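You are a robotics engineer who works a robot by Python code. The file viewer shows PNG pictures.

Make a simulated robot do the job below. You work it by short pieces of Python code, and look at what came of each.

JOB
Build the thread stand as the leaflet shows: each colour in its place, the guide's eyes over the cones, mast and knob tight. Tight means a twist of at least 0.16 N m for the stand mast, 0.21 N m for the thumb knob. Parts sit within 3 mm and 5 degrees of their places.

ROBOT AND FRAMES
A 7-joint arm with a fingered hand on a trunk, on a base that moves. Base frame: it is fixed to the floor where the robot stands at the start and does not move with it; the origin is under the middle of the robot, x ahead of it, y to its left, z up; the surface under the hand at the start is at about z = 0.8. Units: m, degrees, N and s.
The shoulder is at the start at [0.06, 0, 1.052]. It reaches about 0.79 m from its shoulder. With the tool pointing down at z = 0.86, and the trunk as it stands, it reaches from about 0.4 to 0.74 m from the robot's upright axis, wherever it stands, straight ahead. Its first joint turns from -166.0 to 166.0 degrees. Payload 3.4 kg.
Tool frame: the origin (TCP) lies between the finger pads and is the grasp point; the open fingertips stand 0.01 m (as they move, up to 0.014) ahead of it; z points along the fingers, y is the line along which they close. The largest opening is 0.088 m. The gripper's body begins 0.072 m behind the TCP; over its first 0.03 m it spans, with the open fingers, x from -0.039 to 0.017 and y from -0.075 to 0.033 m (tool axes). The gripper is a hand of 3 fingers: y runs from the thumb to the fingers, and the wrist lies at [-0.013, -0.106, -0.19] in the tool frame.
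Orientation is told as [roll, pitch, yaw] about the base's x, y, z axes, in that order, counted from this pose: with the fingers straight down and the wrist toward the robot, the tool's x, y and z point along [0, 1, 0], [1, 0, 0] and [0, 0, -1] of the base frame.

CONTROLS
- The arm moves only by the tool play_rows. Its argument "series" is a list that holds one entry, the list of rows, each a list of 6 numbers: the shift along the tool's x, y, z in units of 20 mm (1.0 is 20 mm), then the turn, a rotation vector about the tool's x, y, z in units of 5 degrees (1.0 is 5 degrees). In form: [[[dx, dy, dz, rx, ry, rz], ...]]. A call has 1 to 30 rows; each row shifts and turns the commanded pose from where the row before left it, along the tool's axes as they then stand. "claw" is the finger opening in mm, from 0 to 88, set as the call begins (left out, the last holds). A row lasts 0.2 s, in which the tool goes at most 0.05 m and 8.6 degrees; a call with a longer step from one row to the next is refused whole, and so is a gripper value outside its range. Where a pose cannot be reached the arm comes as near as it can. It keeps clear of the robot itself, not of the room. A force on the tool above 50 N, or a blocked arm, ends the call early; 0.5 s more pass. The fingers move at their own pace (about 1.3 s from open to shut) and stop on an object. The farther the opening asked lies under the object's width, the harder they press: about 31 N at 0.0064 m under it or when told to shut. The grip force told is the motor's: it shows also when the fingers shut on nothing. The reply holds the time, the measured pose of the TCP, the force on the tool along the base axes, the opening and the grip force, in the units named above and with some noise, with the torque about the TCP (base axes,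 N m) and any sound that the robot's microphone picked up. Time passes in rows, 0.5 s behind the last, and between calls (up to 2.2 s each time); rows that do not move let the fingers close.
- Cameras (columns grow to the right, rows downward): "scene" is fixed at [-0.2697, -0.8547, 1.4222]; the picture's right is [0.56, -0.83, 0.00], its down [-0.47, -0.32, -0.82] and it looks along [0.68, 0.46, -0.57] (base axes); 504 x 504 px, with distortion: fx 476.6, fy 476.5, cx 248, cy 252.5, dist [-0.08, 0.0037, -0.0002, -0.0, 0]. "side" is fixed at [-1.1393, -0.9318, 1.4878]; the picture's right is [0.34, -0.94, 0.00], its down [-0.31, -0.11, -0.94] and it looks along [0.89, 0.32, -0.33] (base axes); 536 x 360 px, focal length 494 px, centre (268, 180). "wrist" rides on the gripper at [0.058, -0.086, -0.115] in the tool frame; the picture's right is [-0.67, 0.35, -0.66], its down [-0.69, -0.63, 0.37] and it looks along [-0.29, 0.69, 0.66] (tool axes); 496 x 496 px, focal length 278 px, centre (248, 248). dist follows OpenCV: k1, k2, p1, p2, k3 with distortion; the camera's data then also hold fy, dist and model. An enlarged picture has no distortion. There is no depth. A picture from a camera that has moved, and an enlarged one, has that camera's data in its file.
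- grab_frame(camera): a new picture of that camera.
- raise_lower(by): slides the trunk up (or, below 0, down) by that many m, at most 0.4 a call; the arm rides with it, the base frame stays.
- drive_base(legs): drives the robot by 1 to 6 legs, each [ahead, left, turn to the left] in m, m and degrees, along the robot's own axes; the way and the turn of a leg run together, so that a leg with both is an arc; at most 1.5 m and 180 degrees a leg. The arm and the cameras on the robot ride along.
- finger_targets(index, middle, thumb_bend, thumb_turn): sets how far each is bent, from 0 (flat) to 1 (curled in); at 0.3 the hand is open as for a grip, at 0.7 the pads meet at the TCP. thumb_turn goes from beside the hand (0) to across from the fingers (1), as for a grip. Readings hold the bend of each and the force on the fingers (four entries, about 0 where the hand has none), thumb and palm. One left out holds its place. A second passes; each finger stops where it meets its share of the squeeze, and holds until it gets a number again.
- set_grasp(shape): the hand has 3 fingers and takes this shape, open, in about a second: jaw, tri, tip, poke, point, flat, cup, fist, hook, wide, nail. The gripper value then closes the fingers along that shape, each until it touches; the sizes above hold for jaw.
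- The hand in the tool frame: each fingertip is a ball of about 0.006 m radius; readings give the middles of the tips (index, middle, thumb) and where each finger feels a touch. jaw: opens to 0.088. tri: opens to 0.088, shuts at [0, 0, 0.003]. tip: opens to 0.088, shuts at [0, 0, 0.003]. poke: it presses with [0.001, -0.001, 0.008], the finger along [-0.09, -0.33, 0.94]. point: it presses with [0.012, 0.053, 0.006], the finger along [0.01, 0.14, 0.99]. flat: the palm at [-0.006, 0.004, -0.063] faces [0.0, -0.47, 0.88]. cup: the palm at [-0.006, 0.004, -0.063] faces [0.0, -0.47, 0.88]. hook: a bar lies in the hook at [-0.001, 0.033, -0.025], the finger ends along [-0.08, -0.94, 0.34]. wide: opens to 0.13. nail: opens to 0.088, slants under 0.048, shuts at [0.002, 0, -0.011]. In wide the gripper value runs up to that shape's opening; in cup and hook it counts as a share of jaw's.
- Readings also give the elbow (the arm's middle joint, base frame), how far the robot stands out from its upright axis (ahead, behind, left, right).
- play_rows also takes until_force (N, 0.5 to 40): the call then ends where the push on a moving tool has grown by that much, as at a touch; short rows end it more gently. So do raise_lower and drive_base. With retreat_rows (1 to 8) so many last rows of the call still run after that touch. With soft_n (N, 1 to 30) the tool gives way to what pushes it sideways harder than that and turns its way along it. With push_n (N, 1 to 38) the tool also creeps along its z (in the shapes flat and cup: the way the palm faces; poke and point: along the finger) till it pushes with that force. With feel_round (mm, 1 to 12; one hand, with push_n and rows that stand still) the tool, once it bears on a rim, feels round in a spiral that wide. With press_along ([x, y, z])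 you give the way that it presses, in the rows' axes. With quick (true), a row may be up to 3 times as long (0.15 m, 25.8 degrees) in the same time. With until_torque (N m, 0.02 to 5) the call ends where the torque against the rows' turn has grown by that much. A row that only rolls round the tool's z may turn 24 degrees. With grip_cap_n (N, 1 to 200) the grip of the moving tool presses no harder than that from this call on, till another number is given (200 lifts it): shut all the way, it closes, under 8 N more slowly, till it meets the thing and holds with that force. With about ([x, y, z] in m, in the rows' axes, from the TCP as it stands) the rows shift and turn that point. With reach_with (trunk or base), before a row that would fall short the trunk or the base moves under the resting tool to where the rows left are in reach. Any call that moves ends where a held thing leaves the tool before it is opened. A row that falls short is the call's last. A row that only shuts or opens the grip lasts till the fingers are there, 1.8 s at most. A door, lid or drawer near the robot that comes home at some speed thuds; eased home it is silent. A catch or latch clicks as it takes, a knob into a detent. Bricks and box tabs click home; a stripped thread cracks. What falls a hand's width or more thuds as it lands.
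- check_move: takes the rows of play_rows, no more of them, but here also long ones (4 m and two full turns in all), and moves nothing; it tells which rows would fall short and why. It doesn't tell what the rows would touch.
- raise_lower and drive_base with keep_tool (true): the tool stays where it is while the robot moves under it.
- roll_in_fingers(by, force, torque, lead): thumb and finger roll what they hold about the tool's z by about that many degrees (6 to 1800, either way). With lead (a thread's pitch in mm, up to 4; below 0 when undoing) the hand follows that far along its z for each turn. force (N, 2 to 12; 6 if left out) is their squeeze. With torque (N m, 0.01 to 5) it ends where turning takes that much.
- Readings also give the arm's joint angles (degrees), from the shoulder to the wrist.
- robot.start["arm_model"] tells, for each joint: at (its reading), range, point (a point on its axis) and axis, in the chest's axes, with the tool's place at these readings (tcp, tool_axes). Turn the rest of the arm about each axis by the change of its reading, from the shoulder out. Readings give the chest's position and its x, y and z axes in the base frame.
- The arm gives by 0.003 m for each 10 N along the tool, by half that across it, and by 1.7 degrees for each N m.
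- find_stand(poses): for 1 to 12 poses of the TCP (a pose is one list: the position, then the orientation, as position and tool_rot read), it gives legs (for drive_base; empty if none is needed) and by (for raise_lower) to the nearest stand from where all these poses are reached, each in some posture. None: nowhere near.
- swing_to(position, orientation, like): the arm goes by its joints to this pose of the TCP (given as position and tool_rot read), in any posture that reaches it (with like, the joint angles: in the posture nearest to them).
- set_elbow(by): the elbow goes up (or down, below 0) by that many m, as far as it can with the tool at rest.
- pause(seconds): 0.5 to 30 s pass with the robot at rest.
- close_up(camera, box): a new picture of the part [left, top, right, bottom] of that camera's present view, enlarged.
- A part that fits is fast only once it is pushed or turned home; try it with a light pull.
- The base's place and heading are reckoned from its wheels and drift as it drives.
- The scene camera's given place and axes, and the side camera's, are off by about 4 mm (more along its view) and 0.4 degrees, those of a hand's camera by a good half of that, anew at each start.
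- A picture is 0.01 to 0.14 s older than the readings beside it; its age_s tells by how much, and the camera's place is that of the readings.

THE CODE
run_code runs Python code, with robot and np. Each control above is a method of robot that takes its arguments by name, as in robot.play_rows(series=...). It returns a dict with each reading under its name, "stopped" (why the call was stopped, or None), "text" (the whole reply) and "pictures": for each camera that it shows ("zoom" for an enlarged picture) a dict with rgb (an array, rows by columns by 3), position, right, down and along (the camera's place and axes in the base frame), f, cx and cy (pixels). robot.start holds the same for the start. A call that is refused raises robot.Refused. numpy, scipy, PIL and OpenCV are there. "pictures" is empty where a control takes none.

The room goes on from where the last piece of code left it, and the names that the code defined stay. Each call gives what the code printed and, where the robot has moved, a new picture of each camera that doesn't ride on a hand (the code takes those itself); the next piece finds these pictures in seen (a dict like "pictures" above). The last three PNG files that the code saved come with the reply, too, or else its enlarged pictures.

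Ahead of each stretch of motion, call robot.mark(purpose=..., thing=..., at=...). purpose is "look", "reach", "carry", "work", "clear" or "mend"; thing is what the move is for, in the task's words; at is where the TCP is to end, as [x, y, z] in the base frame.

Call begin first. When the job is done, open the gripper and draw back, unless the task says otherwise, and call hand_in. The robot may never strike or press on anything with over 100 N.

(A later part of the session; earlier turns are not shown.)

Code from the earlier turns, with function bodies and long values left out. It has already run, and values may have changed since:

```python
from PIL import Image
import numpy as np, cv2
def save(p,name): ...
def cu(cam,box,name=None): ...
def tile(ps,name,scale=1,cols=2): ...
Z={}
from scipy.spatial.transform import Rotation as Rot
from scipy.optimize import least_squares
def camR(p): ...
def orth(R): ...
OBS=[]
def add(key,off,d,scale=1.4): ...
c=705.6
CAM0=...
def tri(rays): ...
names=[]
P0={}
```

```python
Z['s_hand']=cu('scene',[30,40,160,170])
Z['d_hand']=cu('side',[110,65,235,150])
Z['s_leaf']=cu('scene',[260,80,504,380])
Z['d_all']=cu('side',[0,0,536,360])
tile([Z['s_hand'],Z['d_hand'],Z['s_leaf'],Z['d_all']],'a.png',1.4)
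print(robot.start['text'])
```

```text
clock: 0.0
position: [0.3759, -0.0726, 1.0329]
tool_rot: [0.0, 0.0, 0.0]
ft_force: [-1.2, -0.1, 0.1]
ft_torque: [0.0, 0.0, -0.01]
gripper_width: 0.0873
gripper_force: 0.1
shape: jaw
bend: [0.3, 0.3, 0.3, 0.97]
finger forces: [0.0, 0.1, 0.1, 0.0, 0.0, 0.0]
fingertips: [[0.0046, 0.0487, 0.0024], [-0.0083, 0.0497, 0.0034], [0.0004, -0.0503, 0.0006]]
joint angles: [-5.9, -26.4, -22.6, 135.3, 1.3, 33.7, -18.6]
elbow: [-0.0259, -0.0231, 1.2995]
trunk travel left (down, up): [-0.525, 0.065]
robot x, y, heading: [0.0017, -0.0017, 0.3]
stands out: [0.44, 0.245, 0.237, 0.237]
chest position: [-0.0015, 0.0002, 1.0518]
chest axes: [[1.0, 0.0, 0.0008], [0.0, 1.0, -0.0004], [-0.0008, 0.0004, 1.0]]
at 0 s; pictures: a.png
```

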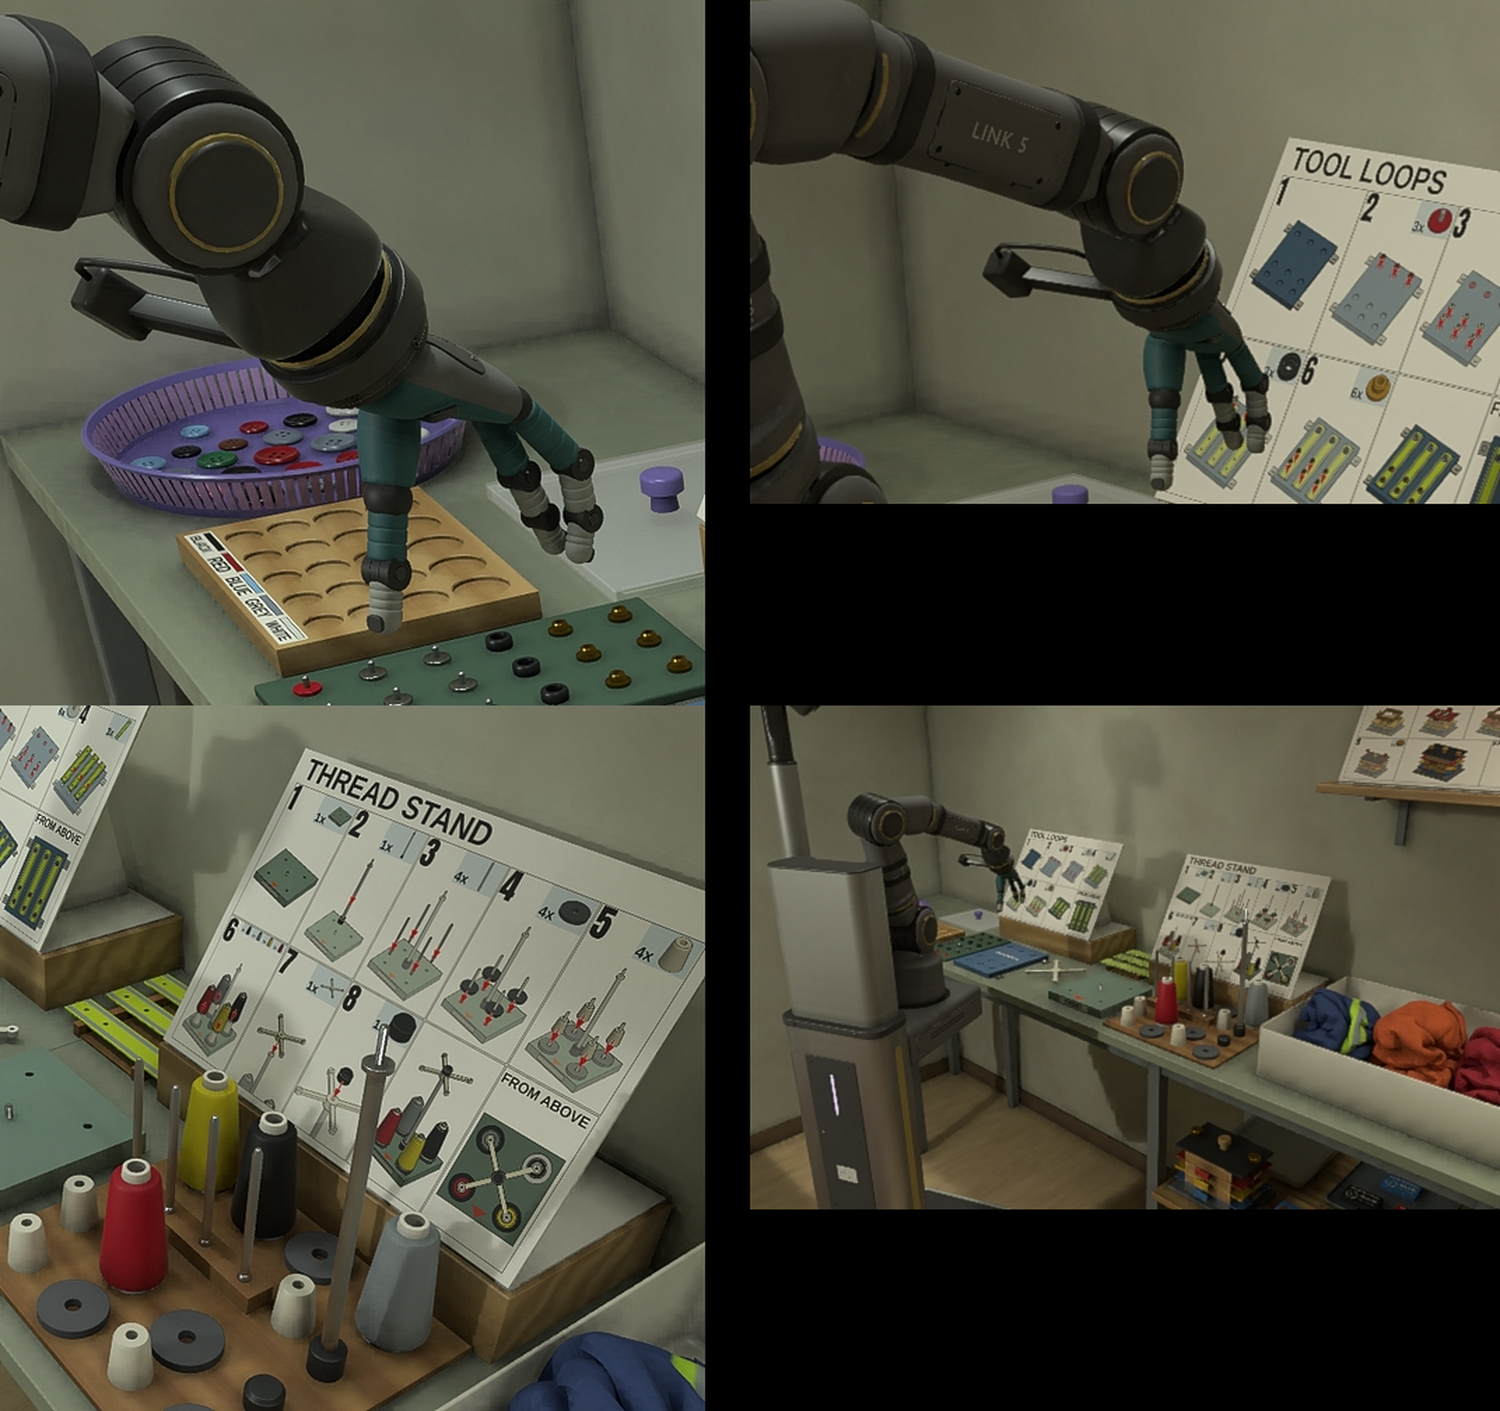

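```python
def ray(p,u,v):
    return np.array(p['position'],float), orth(camR(p))@np.array([(u-p['cx'])/p['f'],(v-p['cy'])/p['f'],1.0])
def proj(p,X,cam=None):
    o,R=(np.array(p['position']),orth(camR(p))) if cam is None else cam
    q=(np.atleast_2d(X)-o)@R
    return np.c_[q[:,0]/q[:,2]*p['f']+p['cx'],q[:,1]/q[:,2]*p['f']+p['cy']],q[:,2]
def onz(r,z): o,d=r; return o+d*(z-o[2])/d[2]
R0=np.array([[0,1,0],[1,0,0],[0,0,-1.]]).T
def Rtool(rot): return Rot.from_euler('xyz',rot,degrees=True).as_matrix()@R0
def rotof(R): return Rot.from_matrix(R@R0.T).as_euler('xyz',degrees=True)
p0=np.array(robot.start['position']); Rt=Rtool(robot.start['tool_rot'])
def t2(a,b):
    x,e=tri([ray(Z['s_hand'],a[0]/1.4,a[1]/1.4),ray(Z['d_hand'],(b[0]-750.4)/1.4,b[1]/1.4)]); return Rt.T@(x-p0),np.round(e,4)
for n,a,b in [('cam',(112,303),(1010,272)),('camback',(74,298),(984,272)),('cable',(79,263),(993,248)),('j6cap',(225,197),(1150,176)),('thumbtip',(381,622),(1160,482)),('thumb ip',(388,572),(1161,449)),('thumb mp',(388,497),(1162,400)),('mid pip',(577,466),(1256,381)),('mid dip',(585,518),(1259,408)),('idx pip',(522,478),(1220,386)),('idx dip',(541,517),(1228,412))]:
    print(n,*t2(a,b))
def t3(a,b):
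    return tri([ray(Z['s_leaf'],a[0]/1.4,(a[1]-705.6)/1.4),ray(Z['d_all'],(b[0]-750.4)/1.4,(b[1]-705.6)/1.4)])
ang=np.arctan2(*( (P0['BL']-P0['FL']+P0['BR']-P0['FR'])[[1,0]] )); ang2=np.arctan2(*((P0['FL']-P0['FR']+P0['BL']-P0['BR'])[[1,0]]))-np.pi/2
print(np.degrees([ang,ang2]))
A=np.radians(-22.8); W=Rot.from_euler('z',A).as_matrix()
for n,a,b in [('leafTL',(306,748),(1186,853)),('leafBR',(511,1287),(1291,1000)),('leafBL',(162,1037),(1153,961))]:
    x,e=t3(a,b); print(n,W.T@x,e)
for n in P0: print(n,W.T@P0[n])
print('padD',W.T@onz(ray(Z['s_t4'],(992-c)/1.4,(903-c)/1.4),0.813))
print('box corner',W.T@tri([ray(robot.start['pictures']['side'],364,231),ray(robot.start['pictures']['scene'],357,411)])[0])
print('edge',W.T@onz(ray(Z['s_base'],100/1.4,520/1.4),0.8))
```

```text
cam [ 0.0602 -0.0978 -0.1249] [0.0013 0.0013]
camback [ 0.0732 -0.1044 -0.1258] [0.0008 0.0008]
cable [ 0.0669 -0.1029 -0.1393] [0.001 0.001]
j6cap [-0.045  -0.1158 -0.1846] [0.0047 0.0047]
thumbtip [-0.0017 -0.0528  0.0032] [0.0005 0.0005]
thumb ip [ 0.0028 -0.0415 -0.0133] [0.0007 0.0007]
thumb mp [ 0.0055 -0.0326 -0.041 ] [0.0004 0.0004]
mid pip [-0.0121  0.0524 -0.0335] [0.0017 0.0017]
mid dip [-0.0169  0.0474 -0.0158] [0.0041 0.0041]
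idx pip [ 0.0023  0.0337 -0.0323] [0.003 0.003]
idx dip [ 0.0004  0.039  -0.0145] [0.0034 0.0034]
[-22.6535 -22.7926]
leafTL [ 0.7875 -0.1668  1.1369] [np.float64(0.0018311021776255168), np.float64(0.001831102177625579)]
leafBR [ 0.6558 -0.5798  0.8679] [np.float64(0.0032486666226779364), np.float64(0.0032486666226776047)]
leafBL [ 0.6447 -0.1679  0.8724] [np.float64(0.007244103207992416), np.float64(0.007244103207992367)]
FL [ 0.4293 -0.0789  0.8231]
BL [ 0.5394 -0.079   0.8229]
BR [ 0.539  -0.1894  0.8232]
FR [ 0.4298 -0.1901  0.8242]
stud [ 0.4841 -0.1341  0.8369]
cFL [ 0.3897 -0.0391  0.822 ]
cFR [ 0.3911 -0.228   0.8229]
cBR [ 0.5781 -0.2308  0.8251]
bFL [ 0.3896 -0.0389  0.7993]
bFR [ 0.3937 -0.2254  0.7978]
tFL [ 0.3713 -0.2536  0.8049]
hub [0.522  0.079  0.8131]
e1 [0.4655 0.1328 0.8128]
e2 [0.5753 0.1358 0.8132]
e3 [0.5786 0.0252 0.8132]
e4 [0.4687 0.022  0.8129]
adA [ 0.4075 -0.3017  0.846 ]
adB [ 0.47   -0.2837  0.847 ]
padA [ 0.4068 -0.3733  0.8133]
pin1 [ 0.5274 -0.2859  0.954 ]
pin2 [ 0.5278 -0.335   0.9535]
pin3 [ 0.5281 -0.3846  0.9535]
pin4 [ 0.5299 -0.4332  0.952 ]
yel [ 0.5964 -0.3025  0.9209]
blk [ 0.5996 -0.3738  0.9184]
red [ 0.4683 -0.3673  0.9198]
pb3 [ 0.5292 -0.3841  0.8267]
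pb4 [ 0.5303 -0.433   0.826 ]
adC [ 0.4088 -0.45    0.8457]
adD [ 0.5447 -0.4769  0.8456]
padB [ 0.4618 -0.449   0.8129]
gry [ 0.6027 -0.5237  0.9166]
padC [ 0.4078 -0.5245  0.8123]
knob [ 0.4723 -0.5259  0.8229]
mfoot [ 0.5334 -0.5251  0.8283]
mtip [ 0.5249 -0.5311  1.1042]
mcol [ 0.5261 -0.5304  1.0783]
padD [ 0.6094 -0.4328  0.813 ]
box corner [ 0.4189 -0.6432  0.8969]
edge [ 0.3463 -0.1951  0.8   ]
at 0 s; pictures: none, as the robot has not moved
```

```python
AM=robot.start['arm_model']
q0=np.array(AM['at']); JP=np.array(AM['point']); JA=np.array(AM['axis']); JA/=np.linalg.norm(JA,axis=1)[:,None]
JR=np.array(AM['range']); T0R=orth(np.array(AM['tool_axes']).T); T0p=np.array(AM['tcp'])
def rotm(a,t):
    K=np.array([[0,-a[2],a[1]],[a[2],0,-a[0]],[-a[1],a[0],0]]); return np.eye(3)+np.sin(t)*K+(1-np.cos(t))*K@K
def fk(q):
    R=np.eye(3); t=np.zeros(3); pts=[]; axs=[]
    for i in range(7):
        pts.append(R@JP[i]+t); axs.append(R@JA[i])
        Ri=rotm(JA[i],np.radians(q[i]-q0[i]))
        t=t+R@(JP[i]-Ri@JP[i]); R=R@Ri
    return R@T0p+t,R@T0R,np.array(pts),np.array(axs)
wr=np.array([-0.013,-0.106,-0.19]); a7=np.array([0,0.6,0.8])
def hand_spheres(w=0.088):
    S=[]
    def cap(a,b,r,n=None):
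        a=np.array(a);b=np.array(b); n=n or max(2,int(np.linalg.norm(a-b)/r*1.5)+1)
        for s in np.linspace(0,1,n): S.append([*(a+(b-a)*s),r])
    cap(wr,wr,0.052,1)
    cap(wr+a7*0.04,wr+a7*0.075,0.044,3)
    for t in np.linspace(0,2*np.pi,12,endpoint=False):
        S.append([*(wr+a7*0.098+0.030*(np.cos(t)*np.array([1,0,0])+np.sin(t)*np.array([0,0.8,-0.6]))),0.012])
    for x in(-0.018,0.002): cap([x,-0.03,-0.095],[x,0.012,-0.07],0.014)
    cap([0.062,-0.095,-0.123],[0.062,-0.095,-0.123],0.021,1)
    cap([0.055,-0.09,-0.122],[0.02,-0.06,-0.115],0.012)
    h=w/2+0.006; k=(0.088-w)/0.088
    cap([0.004,-0.025,-0.08],[0.005,-0.033+0.008*k,-0.041],0.012)
    cap([0.005,-0.033+0.008*k,-0.041],[0.003,-h+0.008-0.016*k,-0.014],0.009); cap([0.003,-h+0.008-0.016*k,-0.014],[0,-h,0.002],0.0065)
    for xb,xt in((0.006,0.005),(-0.016,-0.009)):
        cap([xb,0.022,-0.062],[xb,0.048-0.02*k,-0.034],0.009); cap([xb,0.048-0.02*k,-0.034],[(xb+xt)/2,h+0.002+0.012*k,-0.014],0.008); cap([(xb+xt)/2,h+0.002+0.012*k,-0.014],[xt,h,0.003],0.0065)
    return np.array(S)
def arm_spheres(pts):
    S=[]
    for s in np.linspace(0,1,6): S.append([*(pts[4]+(pts[5]-pts[4])*s),0.047])
    S.append([*pts[3],0.065]); S.append([*((pts[3]+pts[4])/2),0.06])
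    return np.array(S)
def overlay(p,S,name=None,scale=2,cam=None):
    im=cv2.resize(np.ascontiguousarray(p['rgb']).astype(np.uint8),None,fx=scale,fy=scale,interpolation=cv2.INTER_CUBIC)
    uv,d=proj(p,S[:,:3],cam)
    for (u,v),dd,r in zip(uv,d,S[:,3]):
        if dd>0: cv2.circle(im,(int(u*scale),int(v*scale)),max(1,int(r/dd*p['f']*scale)),(255,255,0),1)
    if name: Image.fromarray(im).save(name)
    return {'rgb':im}
H=hand_spheres(); Hb=np.c_[H[:,:3]@Rt.T+p0,H[:,3]]
_,_,pts,_=fk(q0); Aa=arm_spheres(pts+np.array(robot.start['chest position']))
SS=np.r_[Hb,Aa]
tile([overlay(Z['s_hand'],SS,scale=1.5),overlay(Z['d_hand'],SS,scale=1.5)],'a.png')
```

```text
at 0 s; pictures: a.png
```

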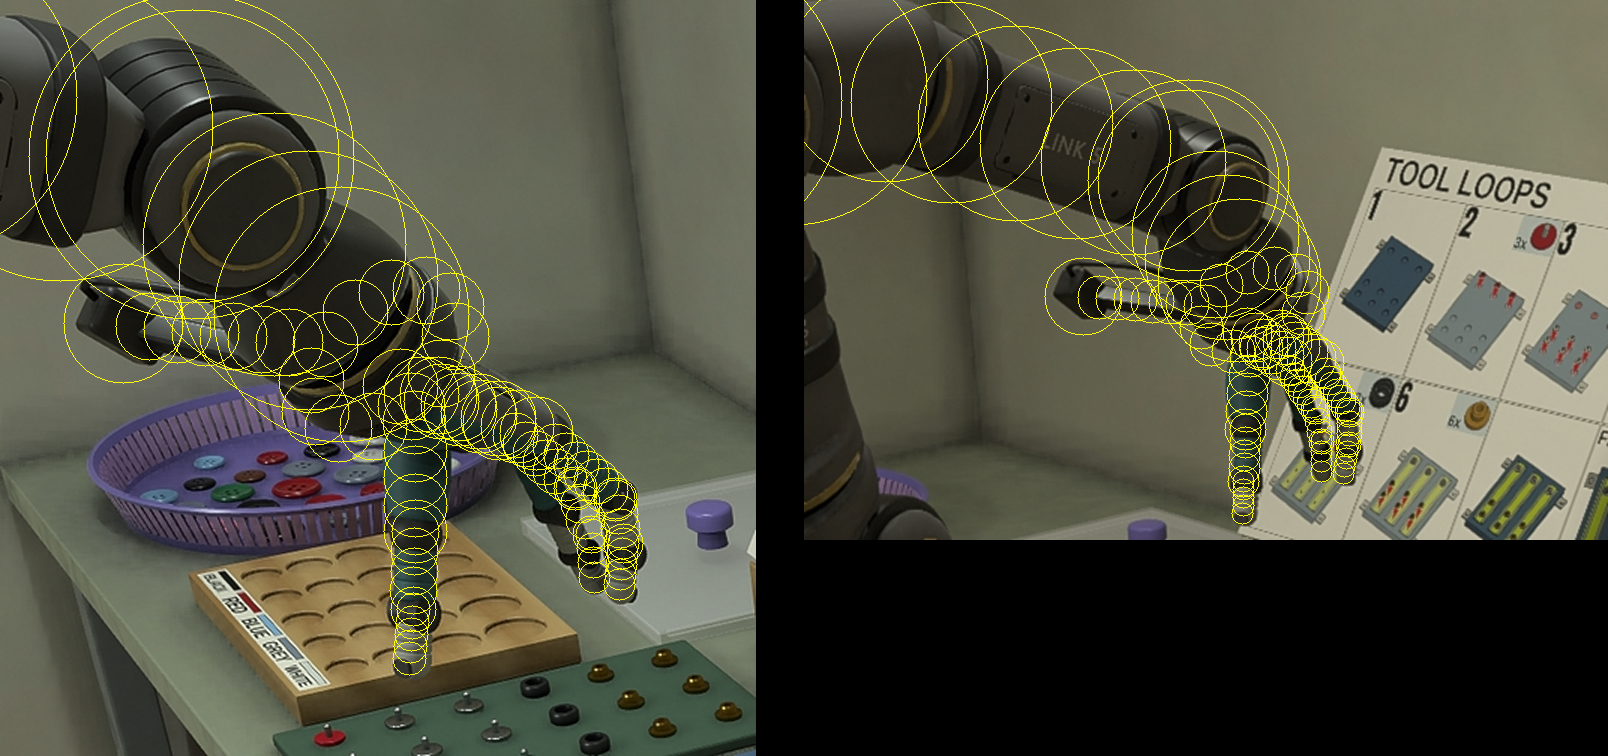

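```python
def Rw(psi,th=0.0,pitch=0.0):
    # tool orientation in bench axes: yaw psi of tool y from u; th>0: hand leans toward tool -x (right)
    return Rot.from_euler('z',psi,degrees=True).as_matrix()@Rot.from_euler('x',th,degrees=True).as_matrix()@Rot.from_euler('y',pitch,degrees=True).as_matrix()@R0
print((Rw(0,30)@wr))
def ik(p,R,q,it=60,wn=0.03):
    q=np.array(q,float); mid=JR.mean(1); half=(JR[:,1]-JR[:,0])/2
    for k in range(it):
        pp,RR,pts,axs=fk(q)
        e=np.r_[p-pp,0.2*Rot.from_matrix(R@RR.T).as_rotvec()]
        J=np.r_[np.cross(axs,pp-pts).T,0.2*axs.T]
        Ji=J.T@np.linalg.inv(J@J.T+1e-5*np.eye(6))
        g=-np.radians(q-q0)*np.array([0,0,1,0,0.3,0,0])*wn-0.3*((q-mid)/half)**7
        dq=Ji@e+(np.eye(7)-Ji@J)@g*(k<it-8)
        dq*=min(1,0.25/np.abs(dq).max()) if np.abs(dq).max()>0 else 1
        q=np.clip(q+np.degrees(dq),JR[:,0],JR[:,1])
    return q,np.linalg.norm(e)
poses={'mast':((0.53,-0.527,1.065),-25,0),'mast up':((0.53,-0.527,1.15),-25,0),'mastP':((0.484,-0.134,1.12),10,0),
'pin1':((0.527,-0.286,0.94),0,0),'BLpin':((0.539,-0.079,0.94),-40,0),'BRpin':((0.539,-0.19,0.94),40,0),'FRpin':((0.43,-0.19,0.94),0,0),
'padD':((0.609,-0.433,0.81),-45,30),'padA':((0.407,-0.373,0.81),-45,-35),'padA2':((0.407,-0.373,0.81),45,30),'padC':((0.408,-0.525,0.81),-30,-35),'adA':((0.4075,-0.302,0.83),0,-35),
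'BLpad':((0.539,-0.079,0.83),0,-35),'BLpadhi':((0.539,-0.079,0.98),0,-35),'FLpad':((0.43,-0.079,0.83),0,-35),'BRpad':((0.539,-0.19,0.83),35,30),'FRpad':((0.43,-0.19,0.83),0,30),
'gry':((0.603,-0.524,0.90),-20,0),'gryhi':((0.603,-0.524,1.07),-20,0),'BLcone':((0.539,-0.079,1.07),-45,0),'guide':((0.522,0.079,0.81),0,0),'knobP':((0.484,-0.134,1.15),10,0)}
for st in [(0.0,-0.26),(0.0,-0.22),(-0.03,-0.26)]:
    print(st)
    for n,(p,psi,th) in poses.items():
        q,e=ik(np.array(p)-np.array([st[0],st[1],1.052]),Rw(psi,th),q0)
        print('  %-8s'%n,np.round(q).astype(int),round(e,4),round(np.min(np.minimum(q-JR[:,0],JR[:,1]-q))))
```

```text
[-0.106  -0.1063  0.158 ]
(0.0, -0.26)
  mast     [ 10  23 -30  81  24  44 -21] 0.0 66
  mast up  [ 14  24 -28  64  21  59 -16] 0.0 56
  mastP    [-26  -3  -9 100  -6  46  10] 0.0 47
  pin1     [-12  15 -20 114  30  17 -32] 0.0 33
  BLpin    [-30  33   2  87 -45  57  96] 0.0 58
  BRpin    [-19  24 -24 103  58  39 -82] 0.0 44
  FRpin    [-10  -4   2 136 -34  13  43] 0.0 11
  padD     [  1  54 -28  94 123  24 -70] 0.0 41
  padA     [ -5  36   0 119 -72  53  99] 0.0 28
  padA2    [ -99  -73 -120   94  -19   60  -60] 0.0 11
  padC     [  13   36  -10  122 -114   31  106] 0.0 25
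  adA      [ 97 -56 113 142 -17  -9  43] 0.0 5
  BLpad    [-36  51   1  85 -67  53  72] 0.0 62
  BLpadhi  [-37  34   0  83 -56  62  52] 0.0 53
  FLpad    [ 80 -67 115 109  14  32  33] 0.0 17
  BRpad    [ -3  52 -17  87  75  61 -83] 0.0 54
  FRpad    [-104  -59 -113  138   36  -17  -63] 0.0 9
  gry      [ 13  48 -25  73  45  30 -37] 0.0 70
  gryhi    [ 15  40 -27  54  29  54 -20] 0.0 52
  BLcone   [-33  28  -2  69 -36  76  84] 0.0 39
  guide    [-41  53   3  79 -57  32  88] 0.0 65
  knobP    [-26  -2  -9  94  -6  52   9] 0.0 53
(0.0, -0.22)
  mast     [ 16  29 -31  73  31  48 -27] 0.0 67
  mast up  [ 21  31 -29  54  27  64 -21] 0.0 51
  mastP    [-23  -5 -12 102  -2  46   1] 0.0 45
  pin1     [ -8  17 -22 112  42  20 -47] 0.0 35
  BLpin    [-26  29   1  93 -45  52  94] 0.0 54
  BRpin    [-15  25 -26 102  59  44 -87] 0.0 45
  FRpin    [-12  -5  -8 137 -16  11  19] 0.0 10
  padD     [ 13  54 -20  88 113  23 -68] 0.0 51
  padA     [ -1  36  -3 119 -77  48  98] 0.0 28
  padA2    [ -99  -75 -120   85  -19   66  -63] 0.0 9
  padC     [  18   38  -11  118 -119   28  107] 0.0 29
  adA      [105 -55 113 143 -14 -16  34] 0.0 4
  BLpad    [-33  47   0  92 -72  49  75] 0.0 55
  BLpadhi  [-33  29   0  91 -58  57  53] 0.0 56
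  FLpad    [ 82 -63 116 117  10  25  33] 0.0 21
  BRpad    [  2  53 -17  84  73  64 -84] 0.0 51
  FRpad    [ -98  -57 -115  136   43   -9  -73] 0.0 11
  gry      [ 18  54 -26  64  47  35 -40] 0.0 62
  gryhi    [ 22  48 -27  41  33  60 -22] 0.0 39
  BLcone   [-28  23  -1  77 -37  72  82] 0.0 43
  guide    [-39  48   0  88 -60  26  91] 0.0 59
  knobP    [-23  -4 -12  96  -2  51   1] 0.0 51
(-0.03, -0.26)
  mast     [ 11  29 -29  72  25  46 -19] 0.0 69
  mast up  [ 16  31 -27  52  22  63 -13] 0.0 50
  mastP    [-26   4 -11  93  -3  47   6] 0.0 54
  pin1     [-11  21 -20 106  31  19 -31] 0.0 41
  BLpin    [-31  38  -1  78 -41  57  91] 0.0 58
  BRpin    [-16  30 -22  94  56  42 -78] 0.0 53
  FRpin    [-19   2  -8 130 -29  13  37] 0.0 17
  padD     [  7  56 -20  85 113  18 -63] 0.0 51
  padA     [ -8  40  -4 111 -68  52  94] 0.0 36
  padA2    [  24   55  -15   86   56   77 -102] 0.0 38
  padC     [   0   41  -22  115 -103   24  103] 0.0 32
  adA      [102 -58 113 136 -32  -8  57] 0.0 11
  BLpad    [-36  55  -2  76 -63  52  66] 0.0 63
  BLpadhi  [-37  39  -3  74 -53  61  47] 0.0 54
  FLpad    [-35  42  10 103 -75  58  87] 0.0 44
  BRpad    [ -1  57 -16  76  72  61 -77] 0.0 54
  FRpad    [-27  34 -35 131 120  46 -98] 0.0 16
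  gry      [ 13  55 -26  61  41  34 -30] 0.0 59
  gryhi    [ 18  51 -26  35  29  61 -15] 0.0 33
  BLcone   [-33  36  -5  58 -33  78  79] 0.0 37
  guide    [-40  58   0  70 -48  32  77] 0.0 60
  knobP    [-26   4 -11  87  -3  52   6] 0.0 60
at 0 s; pictures: none, as the robot has not moved
```

```python
tgt=W@np.array([-0.02,-0.26,0]); cur=np.array(robot.start['robot x, y, heading'])
dth=np.radians(-22.8-cur[2]); ch=tgt[:2]-cur[:2]
L=np.linalg.norm(ch)/(np.sin(dth/2)/(dth/2)); a=np.arctan2(ch[1],ch[0])-np.radians(cur[2])-dth/2
leg=[L*np.cos(a),L*np.sin(a),np.degrees(dth)]; print(leg)
robot.mark(purpose='reach',thing='stand mast',at=list(map(float,tgt+W@np.array([0.376,-0.073,1.033]))))
last=robot.drive_base(legs=[[float(x) for x in leg]])
print(last['text'])
r=robot.grab_frame(camera='wrist'); save(r['pictures']['wrist'],'a.png'); print(r.keys()); print({k:v for k,v in r['pictures']['wrist'].items() if k!='rgb'})
```

```text
[np.float64(-0.07415318086398708), np.float64(-0.2510920909380474), np.float64(-23.1)]
clock: 2.0
position: [0.1981, -0.4389, 1.0334]
tool_rot: [-0.2, 0.0, -22.9]
ft_force: [0.1, -0.3, -0.1]
ft_torque: [0.03, 0.0, -0.02]
gripper_width: 0.0874
gripper_force: 0.1
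shape: jaw
bend: [0.3, 0.3, 0.3, 0.97]
finger forces: [0.0, 0.0, 0.0, 0.0, 0.1, 0.1]
fingertips: [[0.0046, 0.0487, 0.0024], [-0.0083, 0.0497, 0.0034], [0.0004, -0.0503, 0.0006]]
joint angles: [-5.9, -26.5, -22.6, 135.4, 1.3, 33.6, -18.6]
elbow: [-0.1518, -0.2346, 1.2992]
trunk travel left (down, up): [-0.525, 0.065]
robot x, y, heading: [-0.1217, -0.2238, -22.9]
stands out: [0.44, 0.273, 0.263, 0.265]
chest position: [-0.121, -0.2246, 1.0506]
chest axes: [[0.9208, -0.3901, 0.0007], [0.3901, 0.9208, -0.0009], [-0.0003, 0.0011, 1.0]]
dict_keys(['stopped', 'text', 'taken', 'pictures'])
{'position': array([ 0.1419, -0.3511,  1.1475]), 'right': array([ 0.0594, -0.7521,  0.6563]), 'down': array([-0.8467, -0.3862, -0.366 ]), 'along': array([ 0.5288, -0.534 , -0.6598]), 'f': 277.6, 'cx': 248.0, 'cy': 248.0, 'age_s': 0.04}
at 2 s; pictures: scene, side, a.png
```

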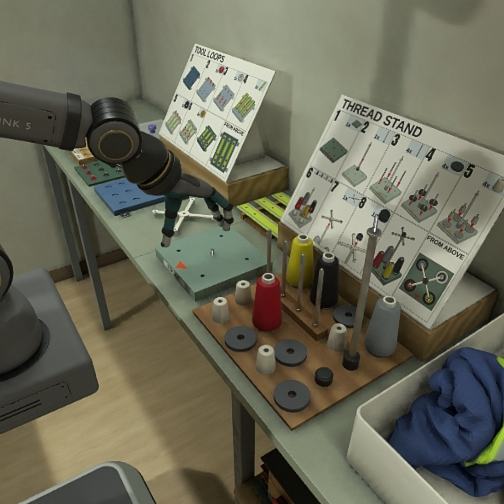

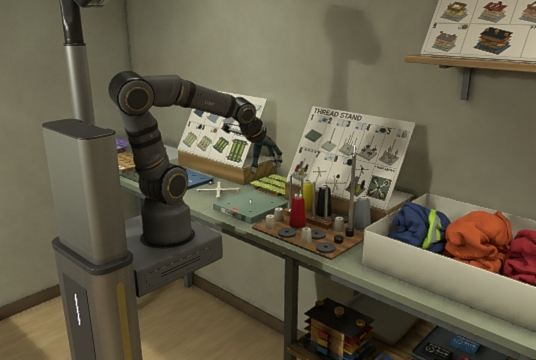

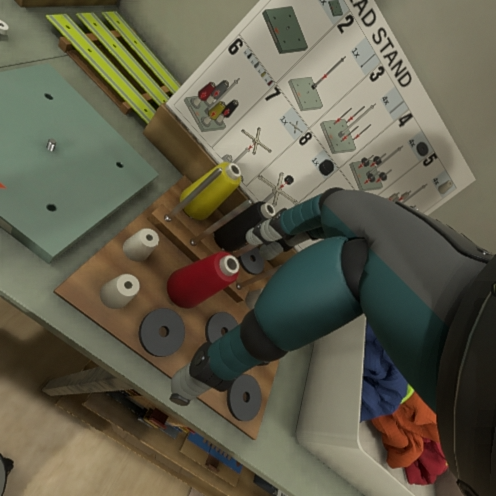

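```python
def WC(key,box):
    Z[key]=cu('wrist',box); Z[key]['st']=dict(last); return Z[key]
WC('w1a',[0,70,170,240]); WC('w1b',[45,205,195,355]); WC('w1c',[160,140,300,280]); WC('w1d',[150,295,295,440])
tile([Z[k] for k in('w1a','w1b','w1c','w1d')],'a.png',1.4)
Z['s_hand2']=cu('scene',[120,135,245,260]); Z['d_hand2']=cu('side',[205,95,325,176])
tile([Z['s_hand2'],Z['d_hand2']],'b.png',1.4)
print([ (Z[k]['position'],Z[k]['along']) for k in('w1a','w1b','w1c','w1d')])
```

```text
[(array([ 0.1419, -0.3511,  1.1475]), array([ 0.5288, -0.534 , -0.6598])), (array([ 0.1419, -0.3511,  1.1475]), array([ 0.5288, -0.534 , -0.6598])), (array([ 0.1419, -0.3511,  1.1475]), array([ 0.5288, -0.534 , -0.6598])), (array([ 0.1419, -0.3511,  1.1475]), array([ 0.5288, -0.534 , -0.6598]))]
at 2 s; pictures: a.png, b.png
```

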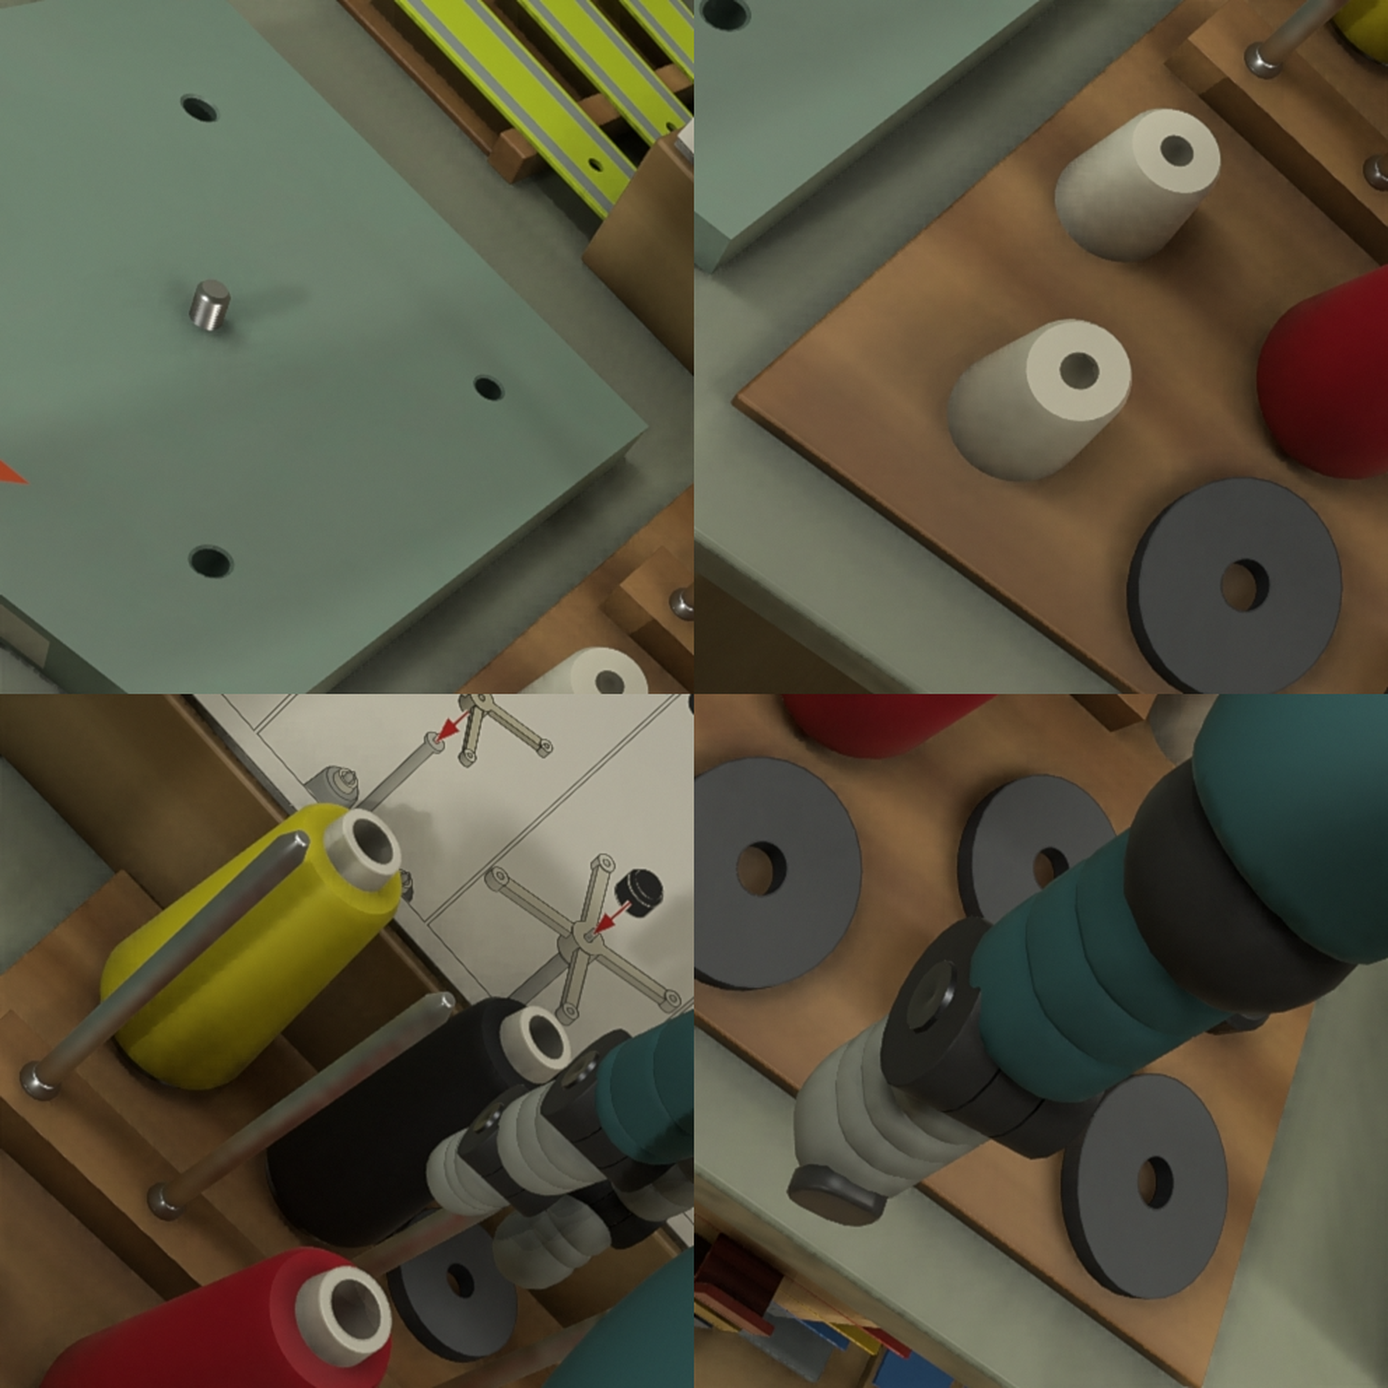

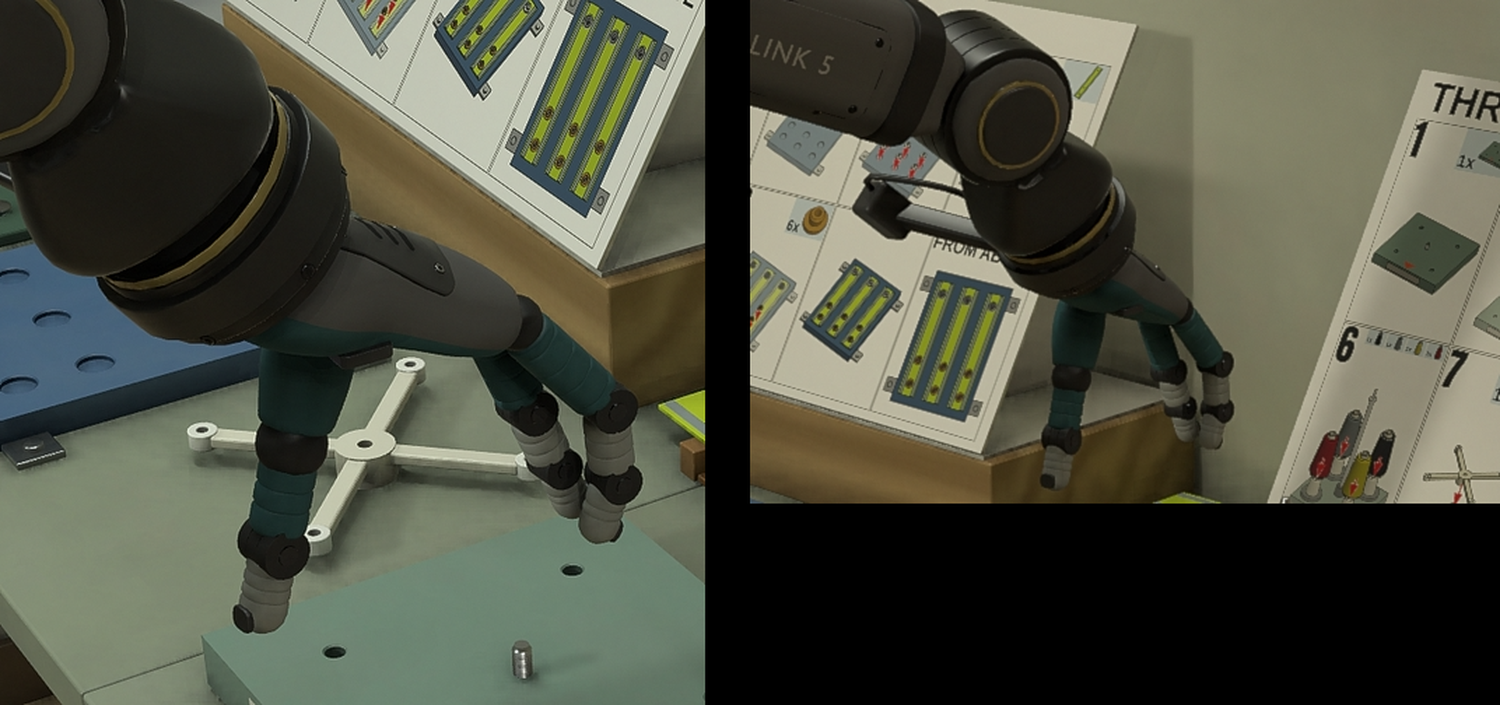

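```python
cw=694.4
add('w1a',(0,0),dict(BL=(199,108.5),BR=(488.5,387.5),FR=(211.5,561.5),stud=(214.5,289.5),cBR=(648,427)))
add('w1b',(cw,0),dict(adA=(1079,370.5),adB=(1177,151),padA=(1245,585),cFR=(731,240),tFL=(736,396),pb1=(1262,61)))
add('w1c',(0,cw),dict(yel=(371,844),blk=(544,1038),red=(355,1309),pin1=(304,837),pin2=(449,998),pb2=(165,1201),padD=(460,1280)))
add('w1d',(cw,cw),dict(padC=(1156,1182)))
add('s_t6',(750.4,0),dict(pb2=(833,155)))
add('d_t1',(0,504),dict(pb1=(343.5,785.5)))
Z['w_base']['st']=robot.start; Z['w_guide']['st']=robot.start
for k in('w_base','w_guide','s_hand','d_hand'): Z[k]['pre']=True
Z['s_hand']['st']=robot.start; Z['d_hand']['st']=robot.start; Z['s_hand2']['st']=dict(last); Z['d_hand2']['st']=dict(last)
HOBS=[]  # (key, tool point, xn, yn, sigma m)
def addh(key,off,i,uv,sig=0.0008,scale=1.4):
    p=Z[key]; st=p['st']; X=np.array(st['position'])+Rtool(st['tool_rot'])@np.array(st['fingertips'][i] if isinstance(i,int) else i)
    HOBS.append((key,X,((uv[0]-off[0])/scale-p['cx'])/p['f'],((uv[1]-off[1])/scale-p['cy'])/p['f'],sig))
addh('s_hand2',(0,0),2,(264,606)); addh('s_hand2',(0,0),1,(601,520)); addh('s_hand2',(0,0),0,(562,498))
addh('d_hand2',(750.4,0),2,(1055,476)); addh('d_hand2',(750.4,0),1,(1211,437)); addh('d_hand2',(750.4,0),0,(1186,431))
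addh('w1d',(cw,cw),2,(852,1140),0.0006); addh('w1c',(0,cw),0,(465,1174),0.0006); addh('w1c',(0,cw),1,(533,1250),0.0006)
addh('s_hand',(0,0),2,(385,614)); addh('s_hand',(0,0),1,(580,548))
PN=[n for n in dict.fromkeys(o[2] for o in OBS)]
PW={n:(W.T@P0[n] if n in P0 else None) for n in PN}
PW['padD']=np.array([.609,-.433,.813]); PW['pb1']=np.array([.528,-.285,.826]); PW['pb2']=np.array([.528,-.335,.826])
CAL=np.zeros(21)
def campose(key,c):
    p=Z[key] if isinstance(key,str) else key[1]; k=key[0]
    o=np.array(p['position'],float); R=orth(camR(p))
    if k=='w':
        o=o+R@c[12:15]; R=R@Rot.from_rotvec(c[15:18]).as_matrix()
    else:
        i=0 if k=='s' else 6
        o=o+R@c[i:i+3]; R=R@Rot.from_rotvec(c[i+3:i+6]).as_matrix()
    if k!='w' or p.get('pre'):
        D=rotm(np.array([0,0,1.]),c[20]); o=D@o+np.r_[c[18:20],0]; R=D@R
    return W.T@o,W.T@R
SIG={}
def structure(P):
    r=[]
    def same(ns,ax,s):
        ns=[n for n in ns if n in P]
        if len(ns)<2: return
        m=np.mean([P[n][ax] for n in ns]); r.extend([(P[n][ax]-m)/s for n in ns])
    same(['FL','FR','BL','BR','cFL','cFR','cBR'],2,1e-4); same(['hub','e1','e2','e3','e4'],2,2e-4)
    same(['adA','adB','adC','adD'],2,1e-4); same(['padA','padB','padC','padD'],2,1e-4); same(['yel','blk','red','gry'],2,1e-4)
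    same(['pin1','pin2','pin3','pin4'],2,1e-4); same(['pb1','pb2','pb3','pb4'],2,1e-4)
    for ax in(0,1):
        same(['mtip','mcol','mfoot'],ax,2e-4)
        for i in '1234': same(['pin'+i,'pb'+i],ax,1e-3)
    cen=(P['FL']+P['FR']+P['BL']+P['BR'])/4; r.extend((P['stud']-cen)[:2]/1e-4)
    a=(P['BL']-cen)[:2]
    for n,b in(('FL',np.array([-a[1],a[0]])),('FR',-a),('BR',np.array([a[1],-a[0]]))): r.extend(((P[n]-cen)[:2]-b)/1e-4)
    return r
EXTRA=[]
def BA(verbose=True):
    global CAL,PW
    names=[n for n in dict.fromkeys(o[2] for o in OBS)]
    keys=list(dict.fromkeys([o[1] for o in OBS]+[h[0] for h in HOBS]))
    pri=np.r_[[.004,.004,.007,.007,.007,.007]*2,[.0025,.0025,.003,.004,.004,.004],.01,.01,.02]
    def res(x,split=False):
        c=x[:21]; P={n:x[21+3*i:24+3*i] for i,n in enumerate(names)}; C={k:campose(k,c) for k in keys}
        r=[]
        for _,k,n,xn,yn in OBS:
            o,R=C[k]; q=(P[n]-o)@R; s=SIG.get((k,n),{'s':3e-4,'d':5e-4,'w':3e-4}[k[0]])
            r+= [(q[0]-xn*q[2])/s,(q[1]-yn*q[2])/s]
        h=[]
        for k,X,xn,yn,s in HOBS:
            o,R=C[k]
            if Z[k].get('pre'): X=rotm(np.array([0,0,1.]),c[20])@X+np.r_[c[18:20],0]
            q=(W.T@X-o)@R; h+=[(q[0]-xn*q[2])/s,(q[1]-yn*q[2])/s]
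        st=structure(P)
        for f in EXTRA: st=st+list(f(P))
        if split: return np.array(r),np.array(h),np.array(st)
        return np.r_[r,h,st,c/pri]
    x0=np.r_[CAL,np.concatenate([PW[n] for n in names])]
    s=least_squares(res,x0,loss='soft_l1',f_scale=2,x_scale=1e-3)
    CAL=s.x[:21]; cov=np.sqrt(np.diag(np.linalg.inv(s.jac.T@s.jac)))
    for i,n in enumerate(names): PW[n]=s.x[21+3*i:24+3*i]
    r,h,st=res(s.x,True)
    if verbose:
        print('cal',CAL[:6],CAL[6:12],CAL[12:18],CAL[18:],sep='\n'); print('rms',r.std(),h.std(),st.std())
        for i,o in enumerate(OBS):
            if np.hypot(r[2*i],r[2*i+1])>2.5: print(' big',o[1],o[2],r[2*i:2*i+2])
        print('hand',np.round(h,1))
        for i,n in enumerate(names): print('%-6s'%n,PW[n],np.round(cov[21+3*i:24+3*i]*1000,1))
BA()
```

```text
cal
[-0.0001 -0.0007 -0.0051 -0.0008 -0.      0.0025]
[-0.0026 -0.0042  0.0061 -0.0014 -0.      0.0008]
[ 0.0018  0.0018  0.0011  0.0005  0.0022 -0.0048]
[0.002  0.002  0.0006]
rms 0.619724184666182 1.224085194597438 0.17208575033460405
 big s_base cFL [ 0.024  -2.8092]
 big d_t1 blk [3.4527 0.6499]
hand [-1.6 -0.2 -1.3  0.3  3.2  0.4 -0.1 -0.5 -1.2  0.1  1.4 -0.4  2.  -1.2  1.2  1.6 -0.8 -1.2 -0.7  0.8 -1.1  1. ]
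FL     [ 0.4294 -0.077   0.8258] [0.8 1.  0.8]
BL     [ 0.539  -0.0769  0.8257] [1.1 1.1 0.8]
BR     [ 0.539  -0.1866  0.8258] [1.  0.8 0.9]
FR     [ 0.4294 -0.1866  0.8258] [0.7 0.7 0.8]
stud   [ 0.4842 -0.1318  0.8396] [0.9 0.9 0.8]
cFL    [ 0.3897 -0.0375  0.8257] [0.9 1.1 0.8]
cFR    [ 0.3895 -0.2265  0.8258] [0.6 0.6 0.8]
cBR    [ 0.5785 -0.2266  0.8258] [1.1 0.8 0.8]
bFL    [ 0.3896 -0.0374  0.8027] [0.9 1.1 1. ]
bFR    [ 0.3925 -0.2232  0.8001] [0.9 1.2 1.3]
tFL    [ 0.3703 -0.2507  0.8069] [0.6 0.6 1. ]
hub    [0.5209 0.0796 0.8164] [1.3 1.5 1. ]
e1     [0.4645 0.1327 0.8164] [1.3 1.6 1. ]
e2     [0.5738 0.1359 0.8164] [1.5 1.7 1. ]
e3     [0.5775 0.0264 0.8164] [1.3 1.4 0.9]
e4     [0.468  0.0231 0.8163] [1.1 1.3 0.9]
adA    [ 0.4063 -0.2993  0.8484] [0.6 0.5 0.8]
adB    [ 0.4696 -0.2802  0.8484] [0.7 0.6 0.8]
padA   [ 0.4046 -0.3718  0.8166] [0.6 0.5 0.9]
pin1   [ 0.5296 -0.2801  0.9539] [0.9 0.6 0.5]
pin2   [ 0.5296 -0.3298  0.9539] [0.8 0.6 0.5]
pin3   [ 0.5291 -0.3801  0.9539] [0.9 0.7 0.5]
pin4   [ 0.5292 -0.43    0.9539] [0.9 0.8 0.5]
yel    [ 0.5989 -0.2964  0.9199] [1.1 0.7 0.6]
blk    [ 0.599  -0.3716  0.9199] [1.1 0.7 0.6]
red    [ 0.4692 -0.3627  0.92  ] [0.7 0.5 0.6]
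pb3    [ 0.5292 -0.3802  0.8273] [0.9 0.7 0.9]
pb4    [ 0.5295 -0.4297  0.8273] [0.9 0.7 0.9]
adC    [ 0.4071 -0.4477  0.8484] [0.7 0.7 0.8]
adD    [ 0.5425 -0.4749  0.8484] [1.  0.8 0.8]
padB   [ 0.4591 -0.4475  0.8166] [0.8 0.7 0.9]
gry    [ 0.5997 -0.5225  0.9199] [1.2 1.  0.6]
padC   [ 0.4047 -0.5235  0.8166] [0.7 0.8 0.9]
knob   [ 0.4693 -0.5245  0.8268] [1.2 1.1 1.3]
padD   [ 0.607  -0.4342  0.8166] [1.1 0.8 0.9]
mfoot  [ 0.5296 -0.5241  0.8326] [1.2 1.  1.3]
mtip   [ 0.5296 -0.5241  1.103 ] [1.2 1.1 0.7]
mcol   [ 0.5296 -0.5241  1.0776] [1.2 1.1 0.7]
pb1    [ 0.5287 -0.2799  0.8273] [0.9 0.6 0.9]
pb2    [ 0.5298 -0.3302  0.8272] [0.9 0.6 0.9]
at 2 s; pictures: none, as the robot has not moved
```

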